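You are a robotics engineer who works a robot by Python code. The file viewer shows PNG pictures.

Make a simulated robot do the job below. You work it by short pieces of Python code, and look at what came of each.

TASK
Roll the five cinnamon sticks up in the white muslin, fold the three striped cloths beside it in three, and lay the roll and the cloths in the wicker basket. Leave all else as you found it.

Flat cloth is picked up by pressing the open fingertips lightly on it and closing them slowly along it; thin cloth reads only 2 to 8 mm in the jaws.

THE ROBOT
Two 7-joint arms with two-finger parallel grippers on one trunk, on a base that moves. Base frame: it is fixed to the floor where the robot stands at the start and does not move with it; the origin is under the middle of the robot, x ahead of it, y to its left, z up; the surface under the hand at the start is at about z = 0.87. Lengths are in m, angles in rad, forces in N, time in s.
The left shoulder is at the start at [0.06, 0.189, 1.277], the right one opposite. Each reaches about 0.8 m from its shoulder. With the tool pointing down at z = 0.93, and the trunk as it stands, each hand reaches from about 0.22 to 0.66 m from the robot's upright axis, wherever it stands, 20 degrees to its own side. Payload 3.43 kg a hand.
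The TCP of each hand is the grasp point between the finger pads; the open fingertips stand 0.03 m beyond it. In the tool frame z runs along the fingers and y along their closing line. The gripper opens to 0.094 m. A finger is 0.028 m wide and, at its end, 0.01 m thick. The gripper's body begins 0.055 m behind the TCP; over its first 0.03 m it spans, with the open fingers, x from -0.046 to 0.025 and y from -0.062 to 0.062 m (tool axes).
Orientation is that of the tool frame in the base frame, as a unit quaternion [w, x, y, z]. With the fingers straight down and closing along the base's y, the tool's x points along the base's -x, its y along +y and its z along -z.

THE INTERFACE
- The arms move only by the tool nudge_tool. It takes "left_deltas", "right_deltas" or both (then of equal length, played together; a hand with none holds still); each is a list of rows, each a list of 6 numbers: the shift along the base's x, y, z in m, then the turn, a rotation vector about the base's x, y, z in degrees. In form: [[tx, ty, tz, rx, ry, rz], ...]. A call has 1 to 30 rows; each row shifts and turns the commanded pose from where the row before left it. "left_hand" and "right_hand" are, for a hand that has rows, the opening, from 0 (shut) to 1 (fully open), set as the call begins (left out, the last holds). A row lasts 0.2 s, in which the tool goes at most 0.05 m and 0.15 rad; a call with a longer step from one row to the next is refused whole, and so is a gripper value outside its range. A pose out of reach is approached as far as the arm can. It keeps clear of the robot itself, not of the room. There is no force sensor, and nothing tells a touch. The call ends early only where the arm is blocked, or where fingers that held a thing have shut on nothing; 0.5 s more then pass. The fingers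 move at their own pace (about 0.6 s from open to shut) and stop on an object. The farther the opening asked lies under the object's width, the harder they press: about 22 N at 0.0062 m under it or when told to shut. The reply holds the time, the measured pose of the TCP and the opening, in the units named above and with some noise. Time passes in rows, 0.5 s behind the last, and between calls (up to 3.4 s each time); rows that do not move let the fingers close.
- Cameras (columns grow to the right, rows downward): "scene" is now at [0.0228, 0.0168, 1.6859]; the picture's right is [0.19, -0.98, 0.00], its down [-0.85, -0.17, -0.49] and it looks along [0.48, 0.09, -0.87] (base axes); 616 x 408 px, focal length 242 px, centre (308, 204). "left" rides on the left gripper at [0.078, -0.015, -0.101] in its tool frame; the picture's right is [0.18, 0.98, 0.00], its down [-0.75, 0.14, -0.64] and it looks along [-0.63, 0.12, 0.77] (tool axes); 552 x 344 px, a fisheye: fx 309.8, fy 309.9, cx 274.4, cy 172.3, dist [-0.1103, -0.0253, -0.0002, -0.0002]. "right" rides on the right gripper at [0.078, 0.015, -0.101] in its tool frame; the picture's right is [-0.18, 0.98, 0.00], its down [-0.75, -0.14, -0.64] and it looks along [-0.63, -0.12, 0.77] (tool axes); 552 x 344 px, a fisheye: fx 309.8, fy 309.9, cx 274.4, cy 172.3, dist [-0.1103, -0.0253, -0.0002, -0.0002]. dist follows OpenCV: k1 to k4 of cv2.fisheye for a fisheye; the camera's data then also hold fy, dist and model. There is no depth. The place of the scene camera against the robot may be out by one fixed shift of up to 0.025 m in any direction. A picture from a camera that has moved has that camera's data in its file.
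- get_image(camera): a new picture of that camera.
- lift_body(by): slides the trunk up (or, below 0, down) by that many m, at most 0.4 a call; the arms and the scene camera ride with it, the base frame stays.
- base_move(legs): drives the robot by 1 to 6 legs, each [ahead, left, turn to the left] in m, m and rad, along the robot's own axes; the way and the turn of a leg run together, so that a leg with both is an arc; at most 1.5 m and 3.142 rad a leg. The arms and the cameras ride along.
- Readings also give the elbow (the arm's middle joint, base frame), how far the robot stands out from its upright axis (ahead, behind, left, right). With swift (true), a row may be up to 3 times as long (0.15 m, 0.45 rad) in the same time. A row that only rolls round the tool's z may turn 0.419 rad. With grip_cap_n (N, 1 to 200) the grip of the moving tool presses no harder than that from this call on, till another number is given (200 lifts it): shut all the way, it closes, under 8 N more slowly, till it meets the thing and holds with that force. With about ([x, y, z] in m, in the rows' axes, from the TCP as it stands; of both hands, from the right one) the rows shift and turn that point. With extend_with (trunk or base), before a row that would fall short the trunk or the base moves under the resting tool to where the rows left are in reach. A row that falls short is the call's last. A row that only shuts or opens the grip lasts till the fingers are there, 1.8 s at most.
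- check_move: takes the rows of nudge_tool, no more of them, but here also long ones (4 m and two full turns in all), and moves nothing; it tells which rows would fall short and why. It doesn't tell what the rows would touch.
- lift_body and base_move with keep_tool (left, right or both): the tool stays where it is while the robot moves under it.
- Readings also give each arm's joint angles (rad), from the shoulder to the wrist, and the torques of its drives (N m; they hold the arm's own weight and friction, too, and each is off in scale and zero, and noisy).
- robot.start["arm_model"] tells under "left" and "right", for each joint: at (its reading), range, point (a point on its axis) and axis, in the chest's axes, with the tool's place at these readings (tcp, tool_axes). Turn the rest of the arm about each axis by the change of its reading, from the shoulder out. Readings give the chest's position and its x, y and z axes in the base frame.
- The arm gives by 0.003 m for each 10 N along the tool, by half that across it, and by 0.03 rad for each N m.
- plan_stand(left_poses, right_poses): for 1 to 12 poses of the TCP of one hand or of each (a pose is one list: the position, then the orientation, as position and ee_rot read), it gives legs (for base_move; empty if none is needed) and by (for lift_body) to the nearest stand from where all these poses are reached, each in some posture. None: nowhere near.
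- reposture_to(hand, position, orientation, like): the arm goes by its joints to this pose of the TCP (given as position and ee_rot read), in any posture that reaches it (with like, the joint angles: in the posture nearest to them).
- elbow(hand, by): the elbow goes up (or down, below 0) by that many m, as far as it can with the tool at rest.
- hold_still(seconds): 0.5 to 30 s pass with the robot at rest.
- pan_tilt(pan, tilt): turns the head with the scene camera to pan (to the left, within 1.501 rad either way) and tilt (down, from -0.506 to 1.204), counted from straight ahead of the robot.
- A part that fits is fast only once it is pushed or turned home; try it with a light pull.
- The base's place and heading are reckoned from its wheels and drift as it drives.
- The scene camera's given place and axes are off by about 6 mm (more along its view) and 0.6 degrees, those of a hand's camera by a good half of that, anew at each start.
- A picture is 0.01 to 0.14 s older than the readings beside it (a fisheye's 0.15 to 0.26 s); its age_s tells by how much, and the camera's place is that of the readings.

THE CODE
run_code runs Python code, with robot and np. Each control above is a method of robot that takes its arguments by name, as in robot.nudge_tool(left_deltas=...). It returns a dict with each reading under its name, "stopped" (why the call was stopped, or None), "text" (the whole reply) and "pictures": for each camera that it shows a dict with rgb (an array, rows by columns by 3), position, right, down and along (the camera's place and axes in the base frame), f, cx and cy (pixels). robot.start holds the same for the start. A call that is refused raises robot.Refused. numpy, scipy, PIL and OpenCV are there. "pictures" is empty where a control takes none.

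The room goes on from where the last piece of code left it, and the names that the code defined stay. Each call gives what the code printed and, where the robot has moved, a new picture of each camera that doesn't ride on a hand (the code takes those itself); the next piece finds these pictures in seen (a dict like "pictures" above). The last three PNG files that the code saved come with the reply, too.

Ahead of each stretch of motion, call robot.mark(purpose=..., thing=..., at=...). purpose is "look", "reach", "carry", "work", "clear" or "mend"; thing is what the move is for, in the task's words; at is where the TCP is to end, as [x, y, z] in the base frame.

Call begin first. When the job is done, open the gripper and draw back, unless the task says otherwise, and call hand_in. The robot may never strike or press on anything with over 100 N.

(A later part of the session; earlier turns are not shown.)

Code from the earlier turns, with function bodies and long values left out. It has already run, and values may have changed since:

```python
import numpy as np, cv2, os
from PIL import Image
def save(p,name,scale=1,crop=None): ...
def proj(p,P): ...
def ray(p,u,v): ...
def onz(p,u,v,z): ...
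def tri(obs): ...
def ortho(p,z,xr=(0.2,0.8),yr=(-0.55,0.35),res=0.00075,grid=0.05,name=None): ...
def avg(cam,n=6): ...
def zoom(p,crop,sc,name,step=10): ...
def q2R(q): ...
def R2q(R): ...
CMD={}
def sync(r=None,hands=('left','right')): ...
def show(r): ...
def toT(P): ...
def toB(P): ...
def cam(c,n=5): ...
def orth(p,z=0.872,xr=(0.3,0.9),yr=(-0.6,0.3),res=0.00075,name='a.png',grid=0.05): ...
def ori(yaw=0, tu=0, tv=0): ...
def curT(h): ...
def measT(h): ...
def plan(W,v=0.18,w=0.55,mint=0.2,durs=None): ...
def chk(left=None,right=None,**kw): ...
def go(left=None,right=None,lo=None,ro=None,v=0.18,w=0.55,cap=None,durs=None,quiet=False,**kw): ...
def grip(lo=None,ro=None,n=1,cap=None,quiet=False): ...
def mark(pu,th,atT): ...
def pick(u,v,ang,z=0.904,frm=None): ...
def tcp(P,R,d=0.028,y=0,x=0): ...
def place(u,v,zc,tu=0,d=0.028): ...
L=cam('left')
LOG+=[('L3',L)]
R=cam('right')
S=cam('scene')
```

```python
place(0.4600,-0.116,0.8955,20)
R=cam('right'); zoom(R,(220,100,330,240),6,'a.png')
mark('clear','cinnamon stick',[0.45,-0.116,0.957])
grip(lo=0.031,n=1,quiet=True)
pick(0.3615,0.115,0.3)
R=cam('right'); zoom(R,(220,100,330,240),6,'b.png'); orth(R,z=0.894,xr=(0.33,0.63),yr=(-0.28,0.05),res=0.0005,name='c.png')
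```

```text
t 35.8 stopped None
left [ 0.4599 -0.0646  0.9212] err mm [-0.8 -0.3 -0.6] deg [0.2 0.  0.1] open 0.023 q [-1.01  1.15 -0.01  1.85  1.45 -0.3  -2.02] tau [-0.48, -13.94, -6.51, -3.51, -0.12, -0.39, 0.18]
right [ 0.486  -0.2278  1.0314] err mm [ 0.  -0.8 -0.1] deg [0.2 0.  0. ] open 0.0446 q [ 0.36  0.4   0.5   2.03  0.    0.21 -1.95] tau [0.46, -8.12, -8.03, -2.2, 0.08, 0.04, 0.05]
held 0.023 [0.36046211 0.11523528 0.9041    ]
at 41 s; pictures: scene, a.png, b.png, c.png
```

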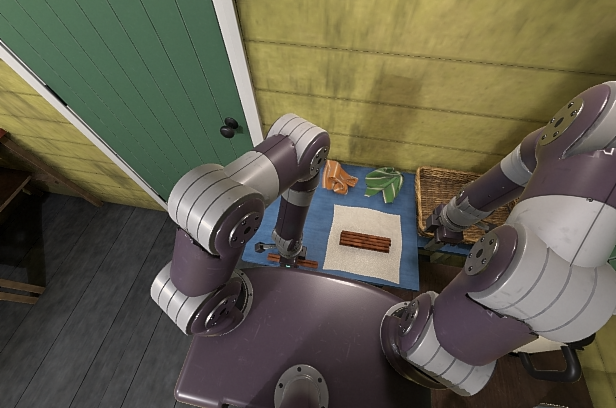

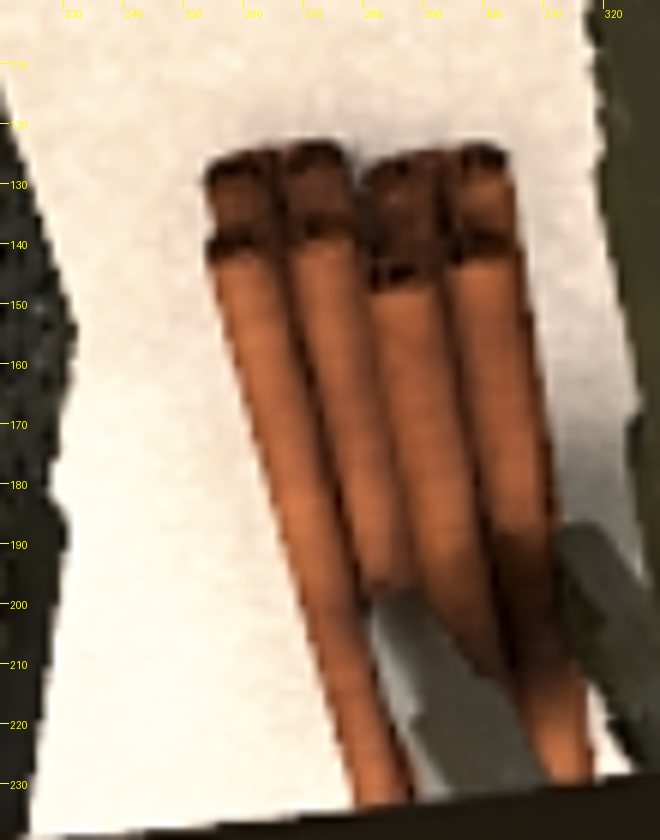

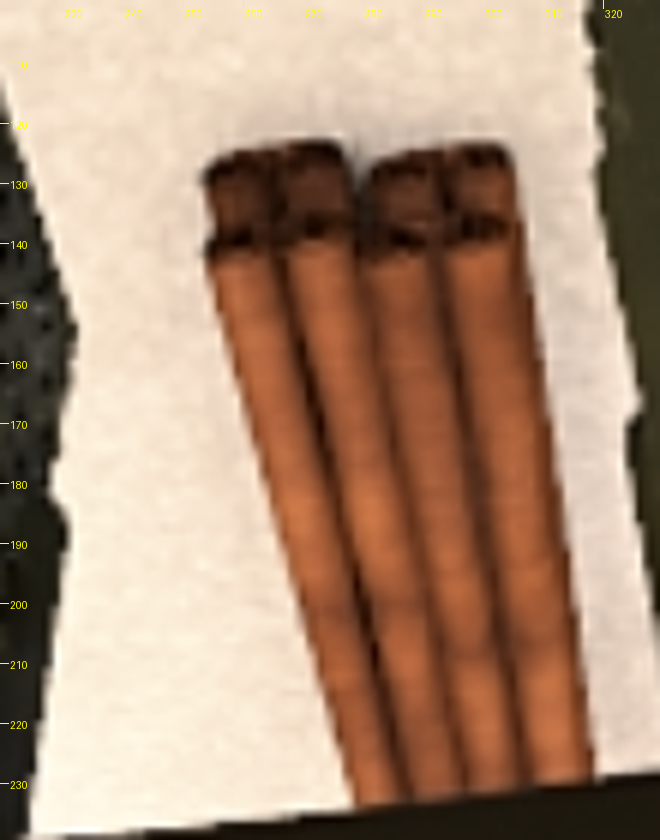

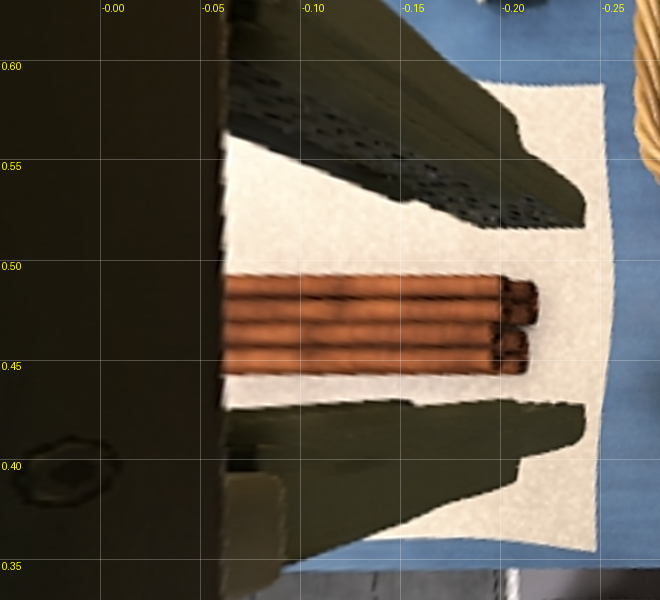

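```python
place(0.4715,-0.116,0.9035,0)
mark('clear','cinnamon stick',[0.4715,-0.116,0.96])
grip(lo=0.036,n=1,quiet=True)
R=cam('right'); zoom(R,(220,100,330,240),6,'a.png')
L=cam('left'); save(L,'b.png',2)
chk(left=[[0.4715,-0.11,0.965],[0.365,-0.03,0.95],[0.365,-0.03,0.90]],right=[None,[0.365,-0.20,0.95],[0.365,-0.20,0.90]])
```

```text
t 43.5 stopped None
left [ 0.4807 -0.0618  0.9308] err mm [-0.9  0.1 -0.7] deg [-0.1  0.2 -0. ] open 0.023 q [-0.83  0.94  0.4   1.39  0.01  0.42 -0.74] tau [0.14, -14.86, -7.73, -4.08, -0.04, 0.02, 0.14]
right [ 0.4861 -0.2277  1.0314] err mm [ 0.1 -0.7 -0.1] deg [0.2 0.  0. ] open 0.0446 q [ 0.37  0.42  0.45  2.06  0.    0.21 -1.95] tau [0.6, -8.13, -8.53, -2.21, 0.07, -0.04, 0.1]
CHECK: every row is in reach
at 44 s; pictures: scene, a.png, b.png
```

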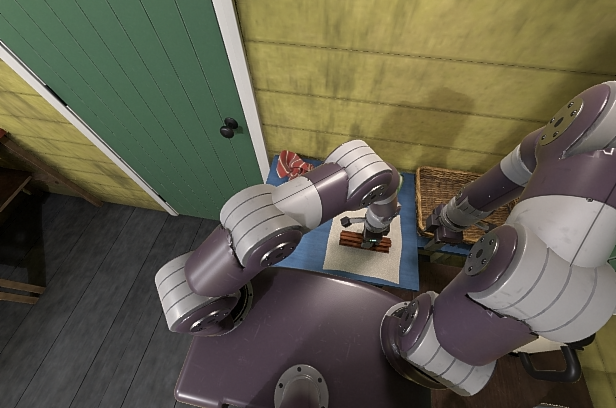

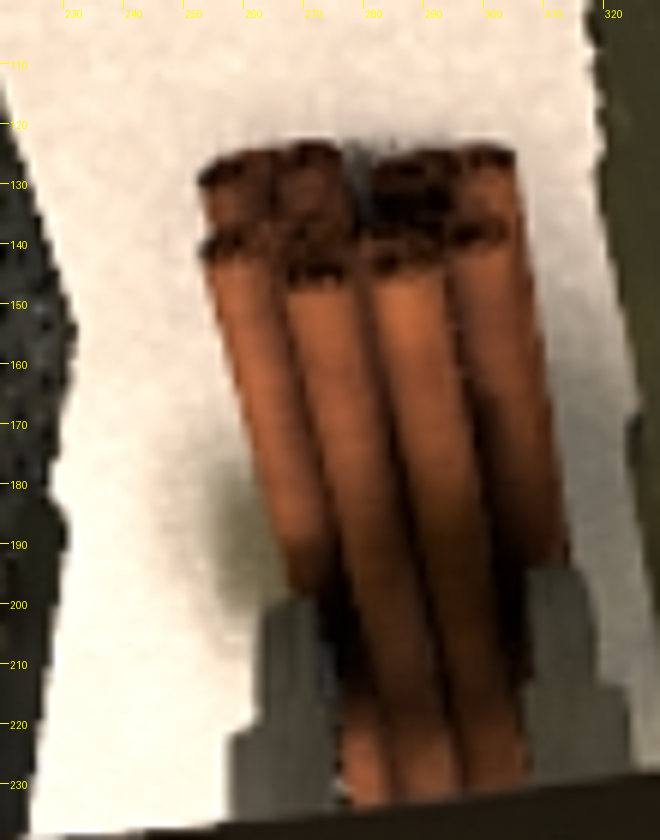

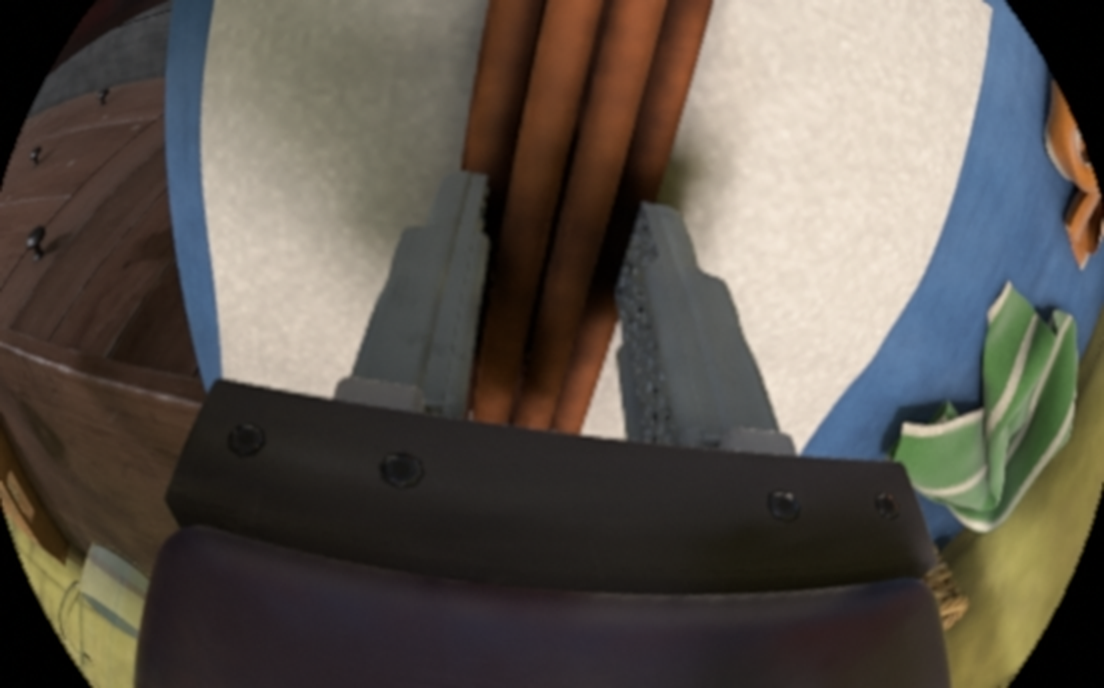

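```python
mark('reach','white muslin, near edge',[0.367,-0.018,0.904])
go(left=[[0.4715,-0.112,0.962],[0.39,-0.035,0.955],[0.368,-0.018,0.935]],right=[[0.45,-0.275,1.02],[0.385,-0.228,0.965],[0.368,-0.215,0.935]],lo=0.036,ro=0.030,v=[0.1,0.18,0.12])
L=cam('left');R=cam('right')
orth(L,z=0.873,xr=(0.30,0.56),yr=(-0.2,0.06),res=0.0004,name='a.png',grid=0.02)
orth(R,z=0.873,xr=(0.30,0.56),yr=(-0.3,-0.04),res=0.0004,name='b.png',grid=0.02)
Image.fromarray(np.hstack([L['rgb'],R['rgb']])).save('c.png')
```

```text
t 46.1 stopped None
left [0.3673 0.0233 0.9353] err mm [-0.4 -0.5  0.3] deg [0.1 0.1 0.1] open 0.036 q [-0.87  0.63  0.67  1.84  0.03  0.01 -0.72] tau [0.13, -10.64, -5.91, -2.8, -0.09, 0.16, 0.15]
right [ 0.3896 -0.173   0.9347] err mm [-0.4 -1.  -0.3] deg [0.2 0.2 0. ] open 0.0297 q [ 0.22  0.57  0.78  2.12 -0.01 -0.32 -1.8 ] tau [0.57, -8.03, -6.35, 1.19, -0.05, 0.03, 0.11]
at 46 s; pictures: scene, a.png, b.png, c.png
```

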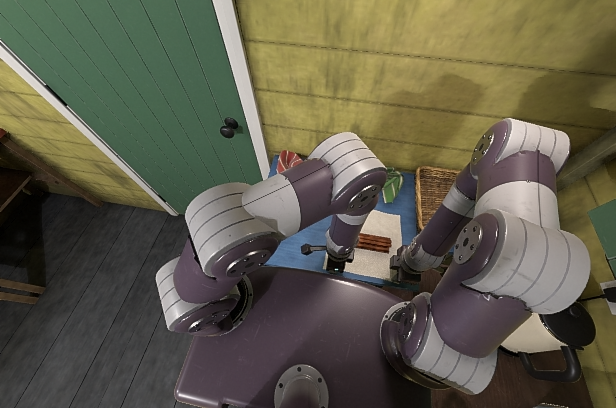

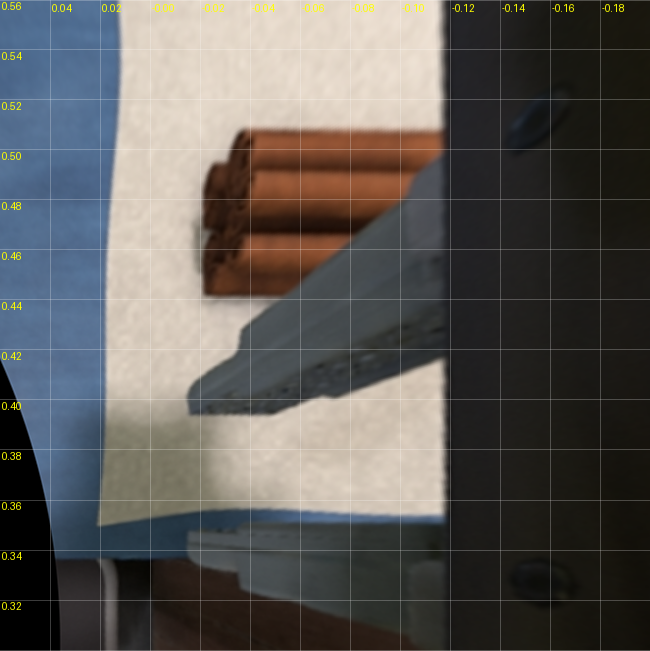

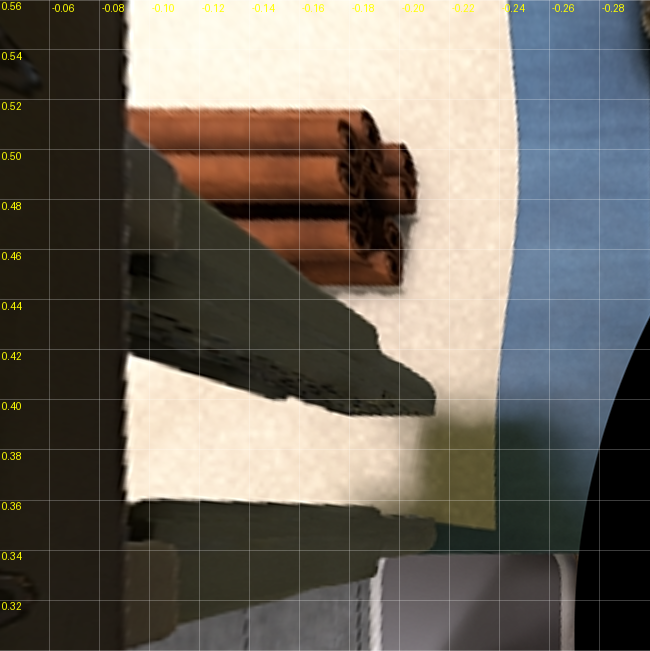

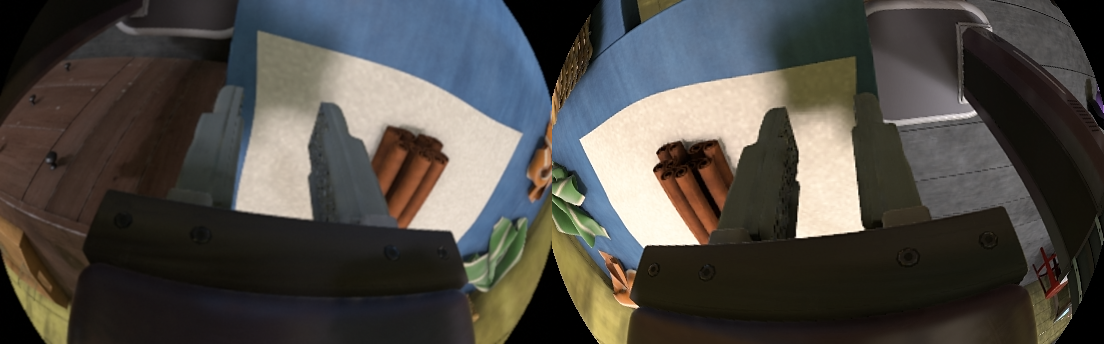

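```python
def zerr(h,n=6):
    # averaged camera position -> TCP, no motion
    ps=[robot.get_image(camera=h)['pictures'][h] for i in range(n)]
    c=np.mean([p['position'] for p in ps],0)
    off=np.array([0.078,-0.015 if h=='left' else 0.015,-0.101])
    return ((c-CMD[h][1].apply(off)-CMD[h][0])*1000).round(1)
print('free',zerr('left'),zerr('right'))
go(left=[[0.3755,-0.008,0.915],[0.3755,-0.008,0.9035]],right=[[0.372,-0.213,0.915],[0.372,-0.213,0.9035]],lo=0.030,ro=0.030,v=[0.08,0.03])
print(zerr('left'),zerr('right'))
def both(name='c.png',sc=1.0,crop=None):
    global L,R
    L=cam('left',3);R=cam('right',3)
    a=[Image.fromarray(p['rgb']) for p in (L,R)]
    if crop: a=[x.crop(crop) for x in a]
    a=[x.resize((int(x.width*sc),int(x.height*sc)),Image.BICUBIC) for x in a]
    Image.fromarray(np.hstack([np.array(x) for x in a])).save(name)
both(sc=2.2,crop=(130,20,430,250))
```

```text
free [-0.5 -0.5  0.6] [ 1.6 -0.2  0.1]
t 47.7 stopped None
left [0.373  0.0339 0.9042] err mm [-1.  -0.7  0.7] deg [-0.   0.2  0.1] open 0.0283 q [-0.83  0.73  0.69  1.77 -0.04 -0.05 -0.69] tau [-0.33, -10.53, -4.77, -2.37, -0.09, 0.09, 0.19]
right [ 0.3932 -0.1706  0.9041] err mm [-0.5 -1.1  0.6] deg [0.2 0.2 0. ] open 0.0297 q [ 0.21  0.68  0.81  2.01 -0.01 -0.36 -1.78] tau [0.52, -7.75, -5.99, 0.69, 0.04, 0.08, 0.11]
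[-1.4 -0.6  1. ] [ 1.6 -0.2  1.1]
at 48 s; pictures: scene, c.png
```

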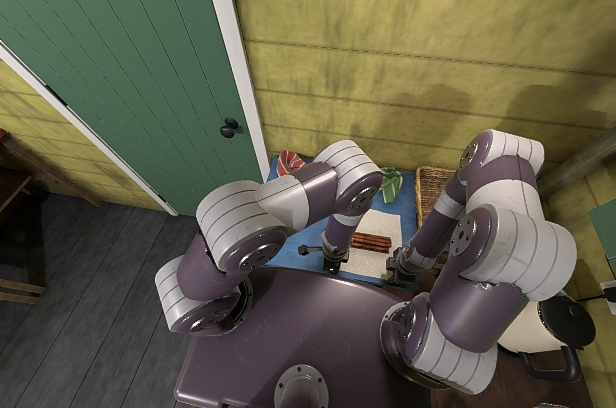

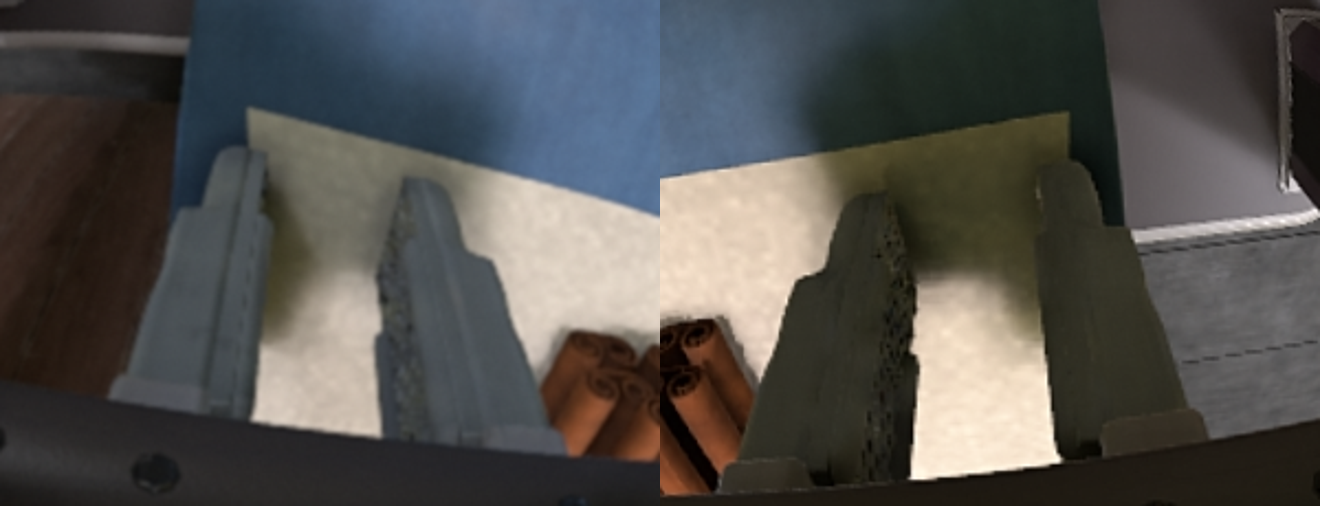

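```python
go(left=[[0.3755,-0.008,0.9025]],right=[[0.372,-0.213,0.9025]],v=0.03)
eL,eR=zerr('left'),zerr('right'); print(eL,eR)
if eL[2]>1.3 and eR[2]>1.3:
    grip(lo=0,ro=0,cap=7,n=3)
both(sc=2.2,crop=(130,20,430,250))
```

```text
t 48.5 stopped None
left [0.3733 0.0339 0.9042] err mm [-0.7 -0.7  1.7] deg [ 0.1  0.2 -0. ] open 0.0281 q [-0.83  0.73  0.7   1.77 -0.03 -0.04 -0.7 ] tau [0.05, -9.56, -4.47, -2.58, 0.03, 0.03, 0.15]
right [ 0.3933 -0.1705  0.9027] err mm [-0.4 -1.   0.2] deg [0.2 0.2 0. ] open 0.0297 q [ 0.21  0.69  0.81  2.01 -0.01 -0.36 -1.78] tau [0.51, -8.81, -5.79, 1.02, -0.03, -0.07, 0.11]
[-0.9 -0.8  2.1] [ 1.5 -0.2  0.7]
at 49 s; pictures: scene, c.png
```

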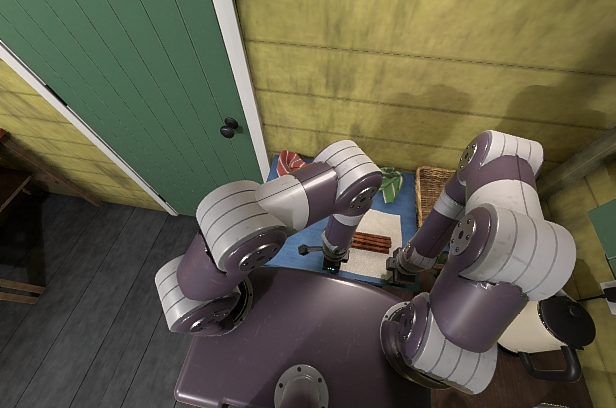

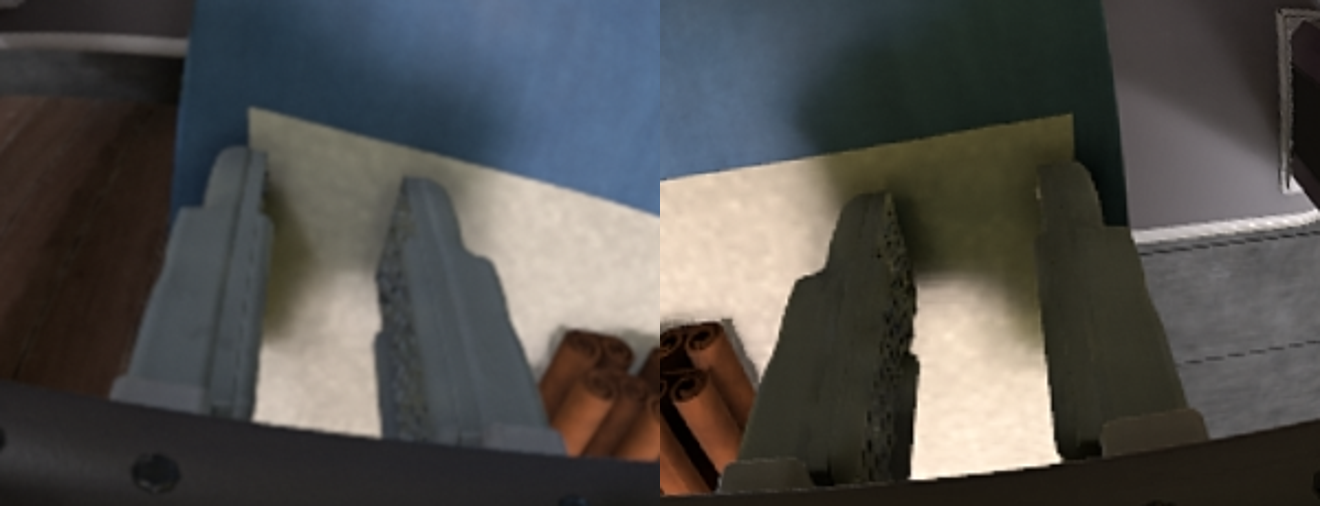

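```python
go(right=[[0.372,-0.213,0.9000]],v=0.03)
eR=zerr('right'); print(eR)
if eR[2]>1.5:
    mark('work','white muslin, near edge',[0.372,-0.213,0.900])
    grip(lo=0,ro=0,cap=7,n=3)
both(sc=2.2,crop=(130,20,430,250))
```

```text
t 49.7 stopped None
left [0.3735 0.0342 0.9042] err mm [-0.5 -0.4  1.7] deg [-0.2  0.2 -0. ] open 0.0281 q [-0.82  0.73  0.69  1.78 -0.08 -0.05 -0.66] tau [0.18, -9.34, -4.45, -2.05, -0.02, 0.11, 0.13]
right [ 0.3931 -0.1705  0.9012] err mm [-0.6 -1.   1.2] deg [0.2 0.2 0. ] open 0.0297 q [ 0.21  0.69  0.81  2.   -0.01 -0.36 -1.78] tau [0.54, -6.88, -5.25, -0.29, 0.04, -0.13, 0.08]
[ 1.1 -0.1  1.8]
t 52.7 stopped None
left [0.3732 0.0342 0.9042] err mm [-0.8 -0.4  1.7] deg [-0.1  0.1  0.1] open 0.0022 q [-0.83  0.72  0.7   1.77 -0.04 -0.05 -0.69] tau [0.02, -8.9, -4.49, -2.18, -0.11, 0.08, 0.17]
right [ 0.3936 -0.1704  0.9013] err mm [-0.1 -0.9  1.3] deg [0.2 0.4 0. ] open 0.002 q [ 0.21  0.69  0.81  2.   -0.01 -0.35 -1.78] tau [0.26, -7.93, -5.33, 1.04, 0.08, 0.08, 0.18]
at 53 s; pictures: scene, c.png
```

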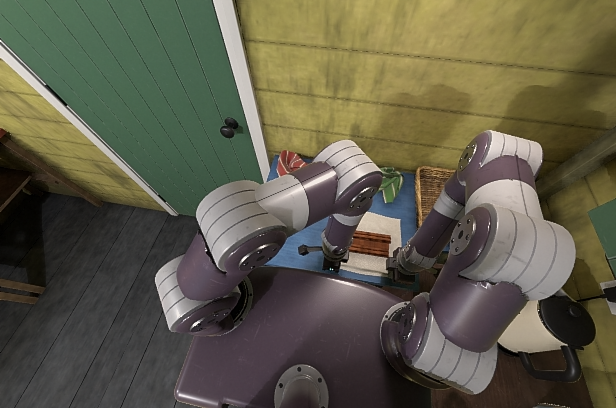

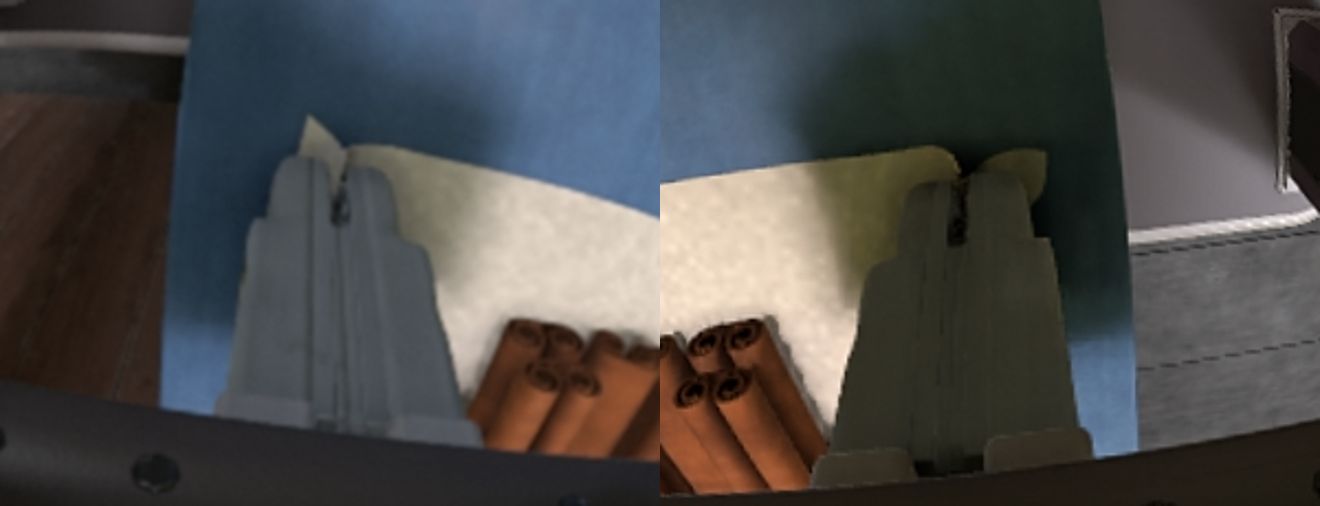

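```python
both('a.png',sc=2.2,crop=(250,80,552,260))
both('c.png',sc=1.2)
S=cam('scene'); orth(S,z=0.876,xr=(0.33,0.63),yr=(-0.28,0.05),res=0.0005,name='b.png')
Image.fromarray(np.hstack([np.array(Image.fromarray(L['rgb']).crop((310,110,470,250)).resize((640,560),Image.BICUBIC)),np.array(Image.fromarray(R['rgb']).crop((70,110,230,250)).resize((640,560),Image.BICUBIC))])).save('a.png')
```

```text
at 53 s; pictures: c.png, b.png, a.png
```

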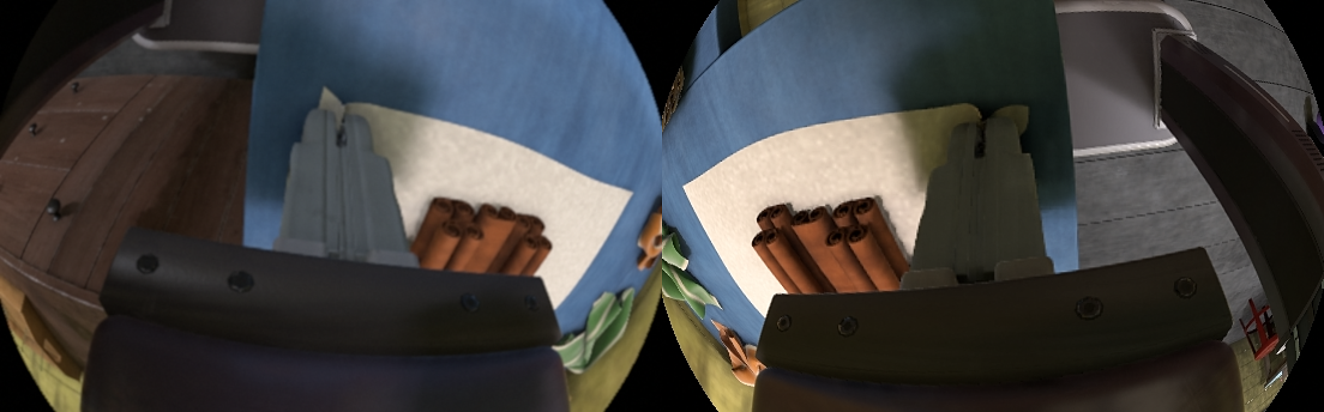

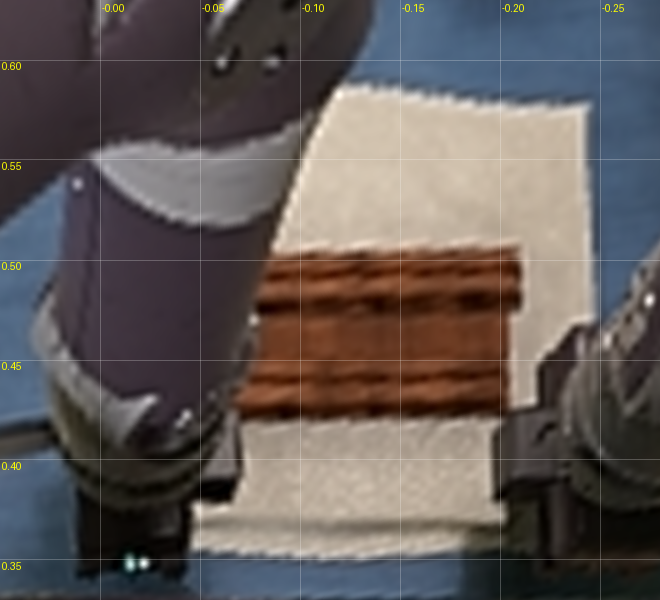

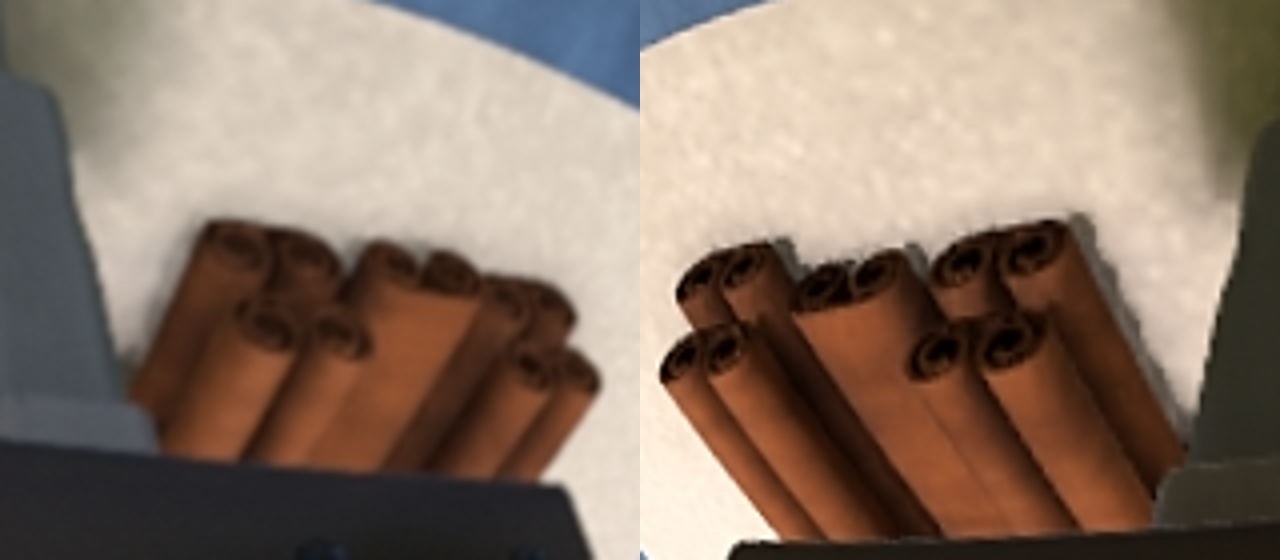

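```python
for nm,(a,b),z in [('near bottom outer',(240,246),0.881),('near bottom inner',(312,260),0.881),('mid near',(396,265),0.881),('mid far',(452,275),0.881),('far inner',(505,300),0.881),('far outer',(550,305),0.881)]:
    print('L',nm,onz(L,310+a/4,110+b/4,z).round(4))
for nm,(a,b),z in [('near bottom outer',(1035,246),0.878),('near bottom inner',(965,262),0.878),('mid near',(875,272),0.878),('mid far',(825,285),0.878),('far inner',(745,265),0.878),('far outer',(700,280),0.878)]:
    print('R',nm,onz(R,70+(a-640)/4,110+b/4,z).round(4))
print(onz(L,632/1.2,191/1.2,0.874),onz(R,(683-662)/1.2,186/1.2,0.871))
chk(left=[[0.385,-0.008,0.935],[0.44,-0.008,0.975],([0.495,-0.008,0.945],ori(-90,-25))],right=[[0.385,-0.213,0.935],[0.44,-0.213,0.975],([0.495,-0.213,0.945],ori(90,-25))])
```

```text
L near bottom outer [ 0.4294 -0.0222  0.881 ]
L near bottom inner [ 0.4413 -0.0225  0.881 ]
L mid near [ 0.4555 -0.0207  0.881 ]
L mid far [ 0.4665 -0.0207  0.881 ]
L far inner [ 0.4797 -0.0236  0.881 ]
L far outer [ 0.4901 -0.023   0.881 ]
R near bottom outer [ 0.4348 -0.1992  0.878 ]
R near bottom inner [ 0.447  -0.1986  0.878 ]
R mid near [ 0.4635 -0.1996  0.878 ]
R mid far [ 0.4744 -0.1989  0.878 ]
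R far inner [ 0.4886 -0.2057  0.878 ]
R far outer [ 0.5012 -0.2047  0.878 ]
[0.58306314 0.01558435 0.874     ] [ 0.58785384 -0.24156016  0.871     ]
CHECK: every row is in reach
at 53 s; pictures: scene
```

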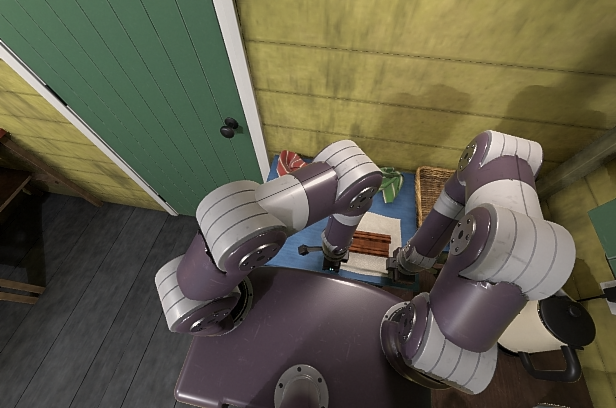

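```python
ZL,ZR=0.9042,0.9012
mark('work','white muslin, roll over the cinnamon sticks',[0.445,-0.008,ZL+0.071])
lp=[[0.380,-0.008,ZL+0.02],[0.398,-0.008,ZL+0.043],[0.423,-0.008,ZL+0.058],[0.445,-0.008,ZL+0.071]]
rp=[[0.377,-0.213,ZR+0.023],[0.398,-0.213,ZR+0.05],[0.428,-0.213,ZR+0.068],[0.452,-0.213,ZR+0.082]]
go(left=lp,right=rp,lo=0,ro=0,cap=20,v=[0.06,0.06,0.04,0.03])
both('c.png',sc=2.0,crop=(110,40,440,280))
```

```text
t 56.8 stopped None
left [0.4424 0.0422 0.9754] err mm [-0.6 -0.2  0.2] deg [-0.   0.2  0.1] open 0.0018 q [-0.67  0.53  0.68  1.69  0.01  0.24 -0.9 ] tau [0.23, -10.85, -7.02, -3.96, -0.01, 0.14, 0.13]
right [ 0.4724 -0.1613  0.9827] err mm [-0.8 -0.8 -0.5] deg [ 0.2  0.1 -0.2] open 0.0018 q [ 0.15  0.62  0.39  2.14 -0.17 -0.01 -1.55] tau [-0.37, -9.57, -6.52, -1.0, 0.04, -0.1, 0.15]
at 57 s; pictures: scene, c.png
```

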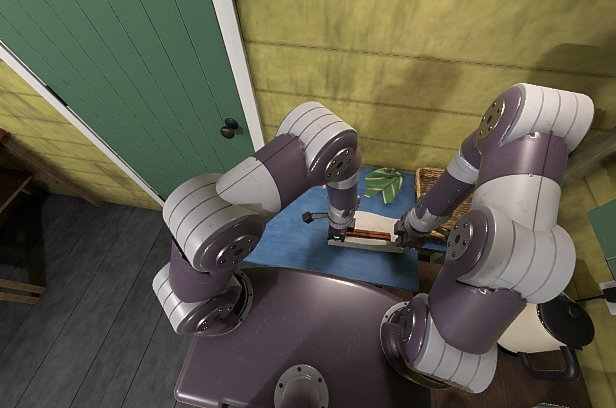

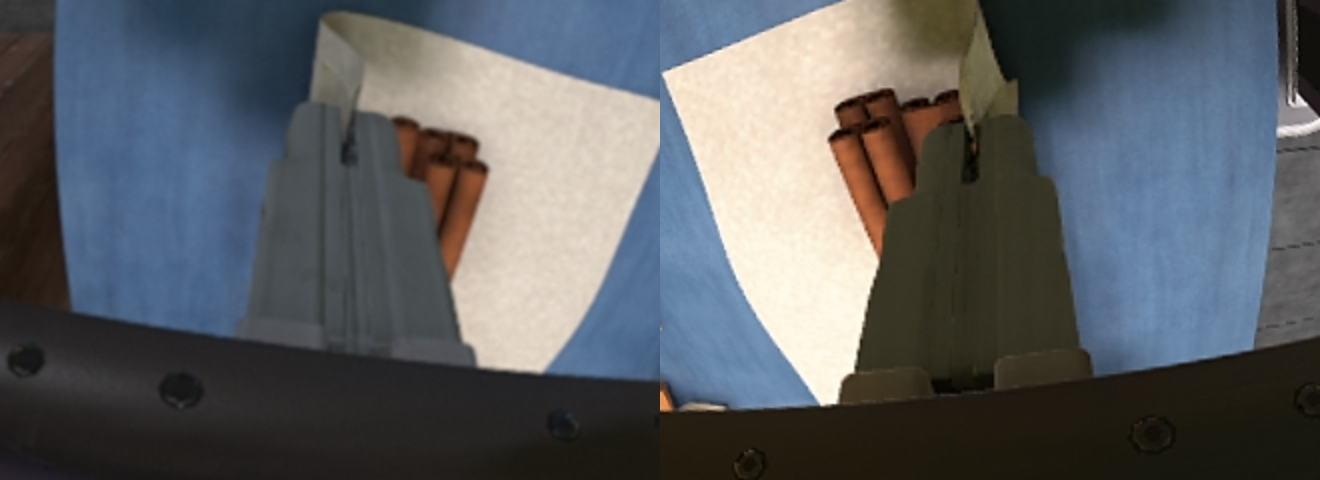

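```python
S=cam('scene'); zoom(S,(315,195,425,265),10,'b.png')
a=orth(L,z=0.882,xr=(0.38,0.64),yr=(-0.14,0.06),res=0.0004,name='a.png',grid=0.02)
b=orth(R,z=0.879,xr=(0.38,0.64),yr=(-0.29,-0.09),res=0.0004,name='a.png',grid=0.02)
Image.fromarray(np.hstack([np.array(a)[:,:500],np.array(b)[:,:500]])).save('a.png')
```

```text
at 57 s; pictures: b.png, a.png
```

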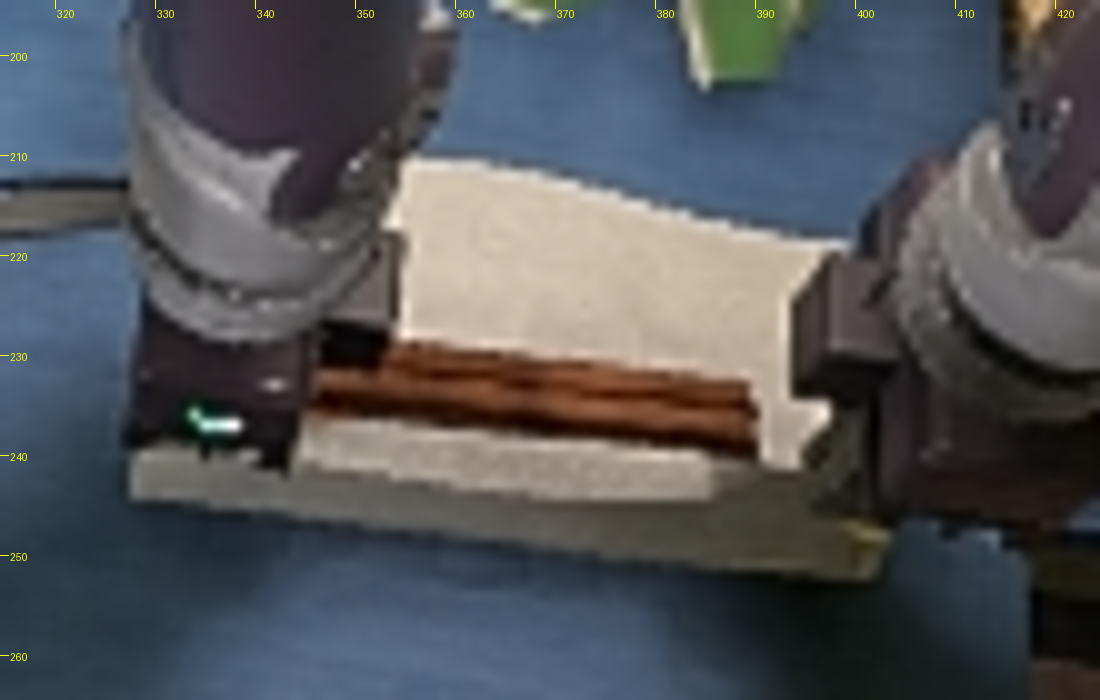

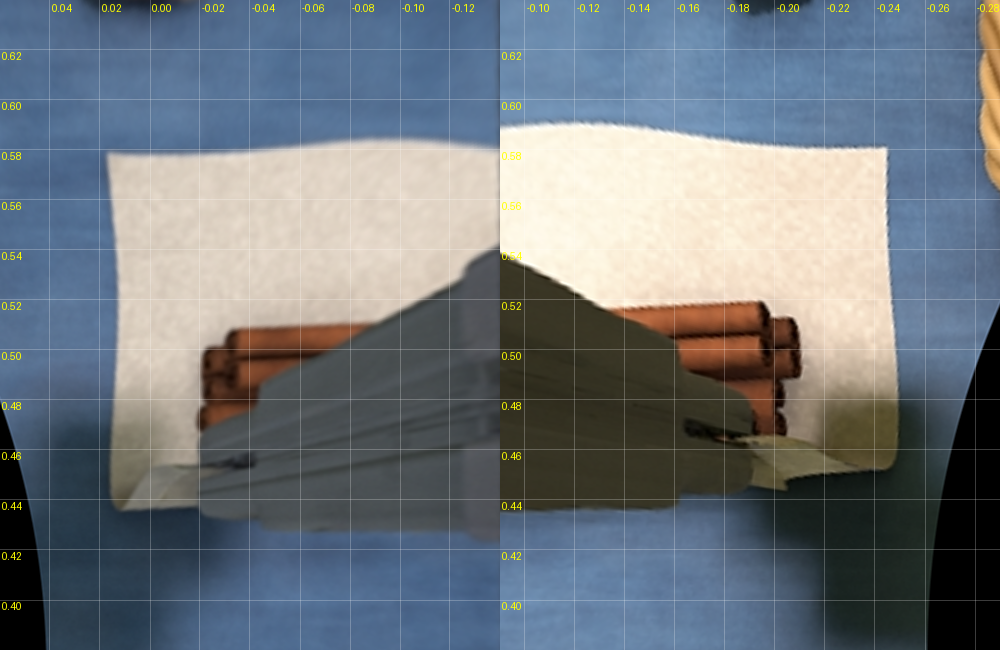

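```python
def tipT(h,u,v,hh,tu=0,yaw=None,tv=0):
    Rr=ori((-90 if h=='left' else 90) if yaw is None else yaw,tu,tv)
    z0=(ZL if h=='left' else ZR)-0.03
    return (tcp([u,v,z0+hh],Rr,0.03),Rr)
lp=[];rp=[]
for a,tu in [(30,-10),(55,-18),(75,-24)]:
    s,c=np.sin(np.radians(a)),np.cos(np.radians(a))
    lp.append(tipT('left',0.442+0.047*s,-0.008,0.026+0.047*c,tu)); rp.append(tipT('right',0.453+0.056*s,-0.213,0.025+0.056*c,tu))
chk(left=lp,right=rp)
mark('work','white muslin, roll over the cinnamon sticks',lp[-1][0])
go(left=lp,right=rp,v=0.05,w=0.3)
both('c.png',sc=2.0,crop=(110,20,440,260))
S=cam('scene'); zoom(S,(315,195,425,265),10,'b.png')
```

```text
CHECK: every row is in reach
t 59.6 stopped None
left [0.4962 0.0481 0.9401] err mm [-1.1 -0.5  0.3] deg [-0.  -0.   0.1] open 0.002 q [-0.48  0.98  0.45  1.22  0.25  0.88 -1.28] tau [0.32, -14.19, -6.97, -3.55, -0.22, 0.63, 0.11]
right [ 0.5394 -0.154   0.9378] err mm [-0.7 -1.2 -0.3] deg [ 0.1 -0.  -0.3] open 0.0018 q [ 0.09  1.1   0.12  1.59 -0.06  0.75 -1.62] tau [0.71, -13.37, -9.04, -2.12, -0.34, 0.36, 0.21]
at 60 s; pictures: scene, c.png, b.png
```

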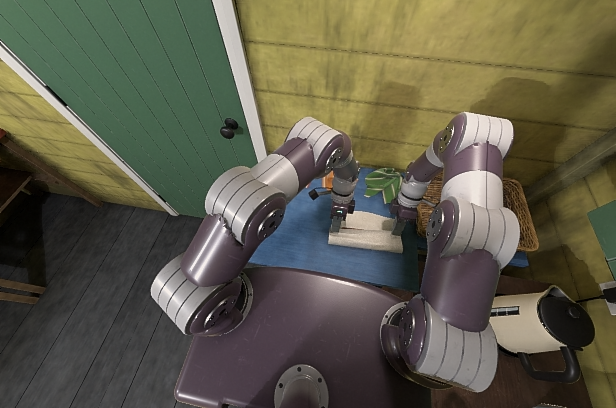

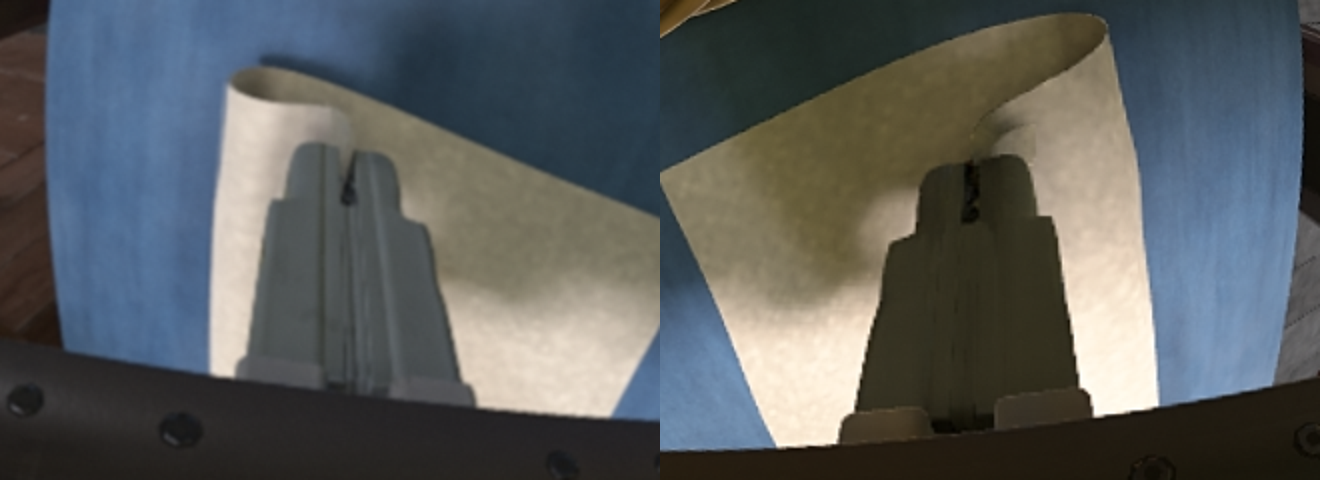

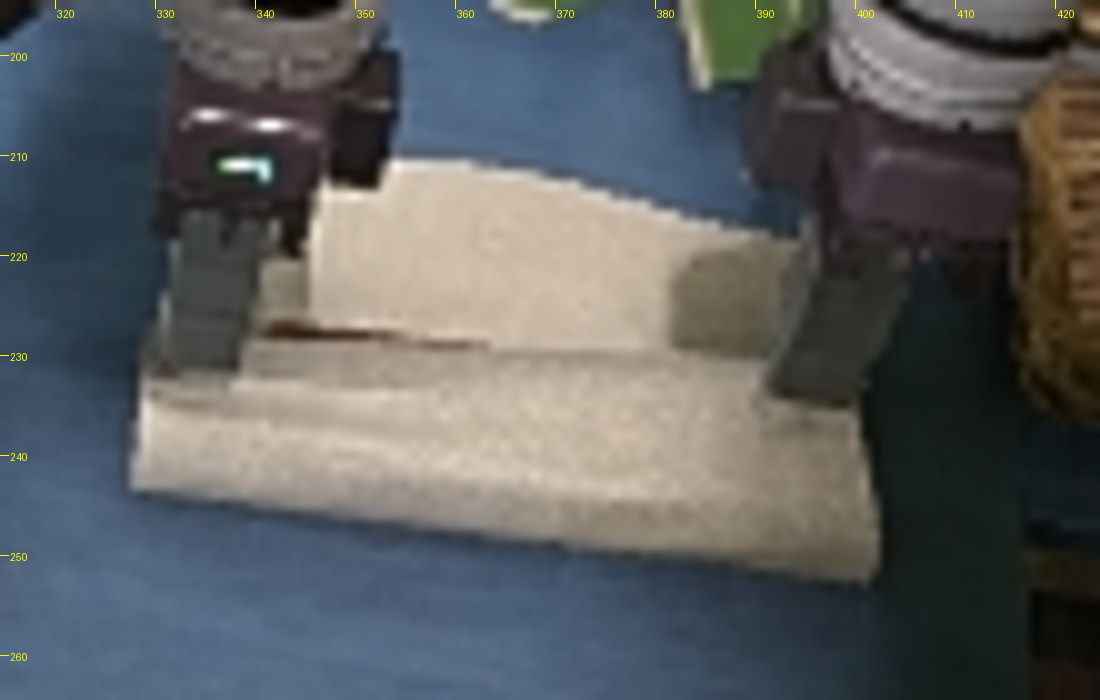

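```python
def orth2(z=0.885,xr=(0.38,0.64),yl=(-0.14,0.06),yr=(-0.29,-0.09),res=0.0004,name='a.png'):
    a=np.array(orth(L,z=z,xr=xr,yr=yl,res=res,name=None,grid=0.02))
    b=np.array(orth(R,z=z-0.003,xr=xr,yr=yr,res=res,name=None,grid=0.02))
    Image.fromarray(np.hstack([a,b])).save(name)
orth2()
orth(S,z=0.89,xr=(0.38,0.64),yr=(-0.28,0.05),res=0.0004,name='b.png',grid=0.02)
```

```text
at 60 s; pictures: a.png, b.png
```

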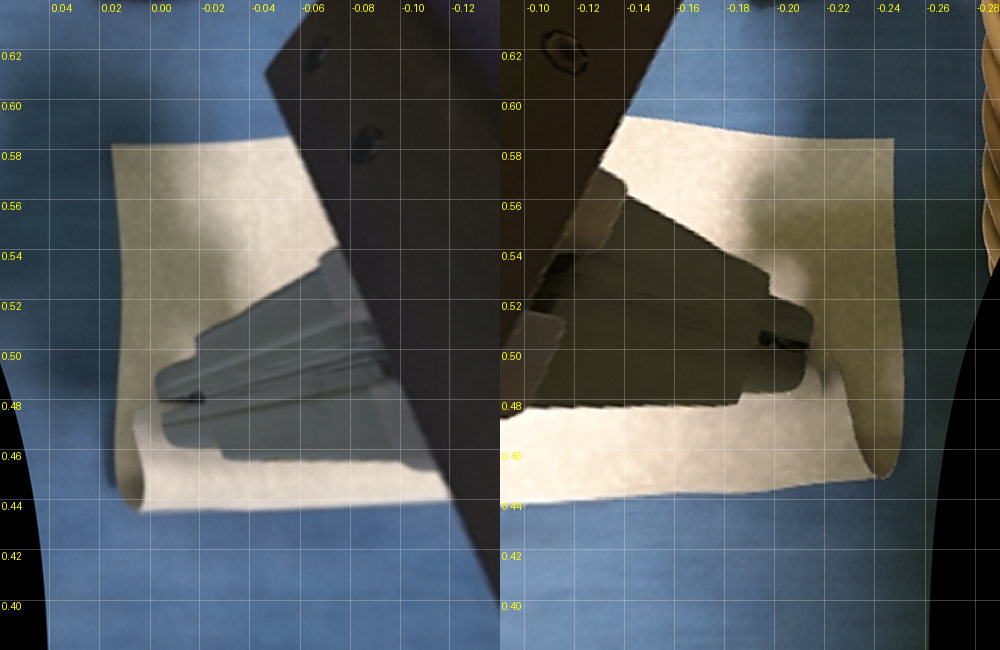

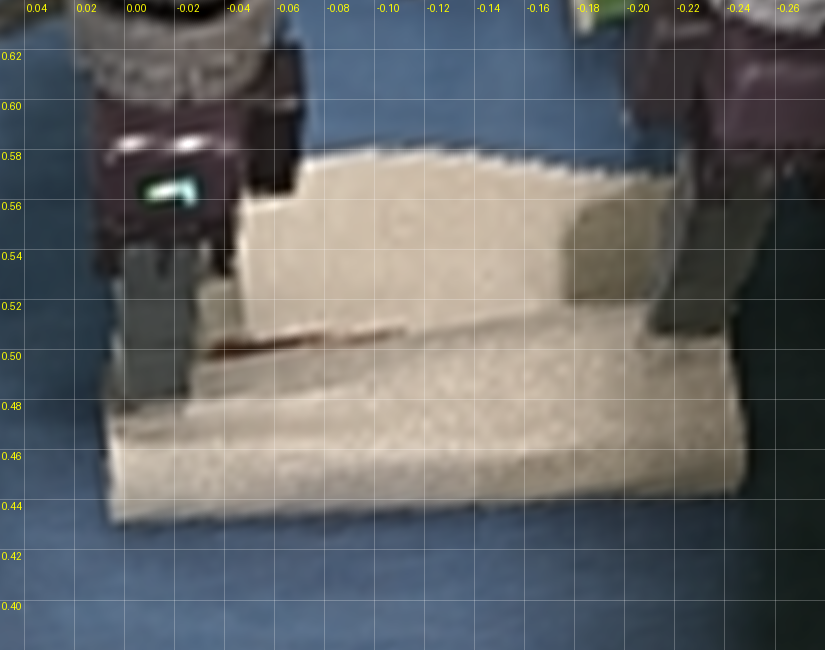

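```python
lp=[tipT('left',0.499,-0.008,0.035,-24)]; rp=[tipT('right',0.513,-0.213,0.035,-24)]
go(left=lp,right=rp,v=0.03,quiet=True)
mark('clear','white muslin',tipT('left',0.545,-0.008,0.045,-10)[0])
grip(lo=0.016,ro=0.016,n=1,quiet=True)
lp=[tipT('left',0.525,-0.008,0.034,-22),tipT('left',0.555,-0.008,0.045,-8)]; rp=[tipT('right',0.538,-0.213,0.034,-22),tipT('right',0.562,-0.213,0.045,-8)]
go(left=lp,right=rp,v=0.05,w=0.3)
both('c.png',sc=1.2)
S=cam('scene'); zoom(S,(315,195,425,265),10,'b.png'); orth2()
```

```text
t 63.8 stopped None
left [0.5563 0.0555 0.9483] err mm [-0.2  0.1 -0.6] deg [-0.1  0.4  0. ] open 0.0158 q [-0.48  0.92  0.46  1.22  0.11  0.67 -1.18] tau [-0.37, -14.45, -8.59, -4.9, -0.06, 0.33, 0.2]
right [ 0.5864 -0.1486  0.9459] err mm [-0.2 -1.1 -0. ] deg [ 0.2  0.5 -0.3] open 0.0158 q [ 0.1   1.01  0.14  1.64 -0.02  0.49 -1.65] tau [-0.02, -12.94, -9.64, -2.77, 0.04, 0.21, 0.12]
at 67 s; pictures: scene, c.png, b.png, a.png
```

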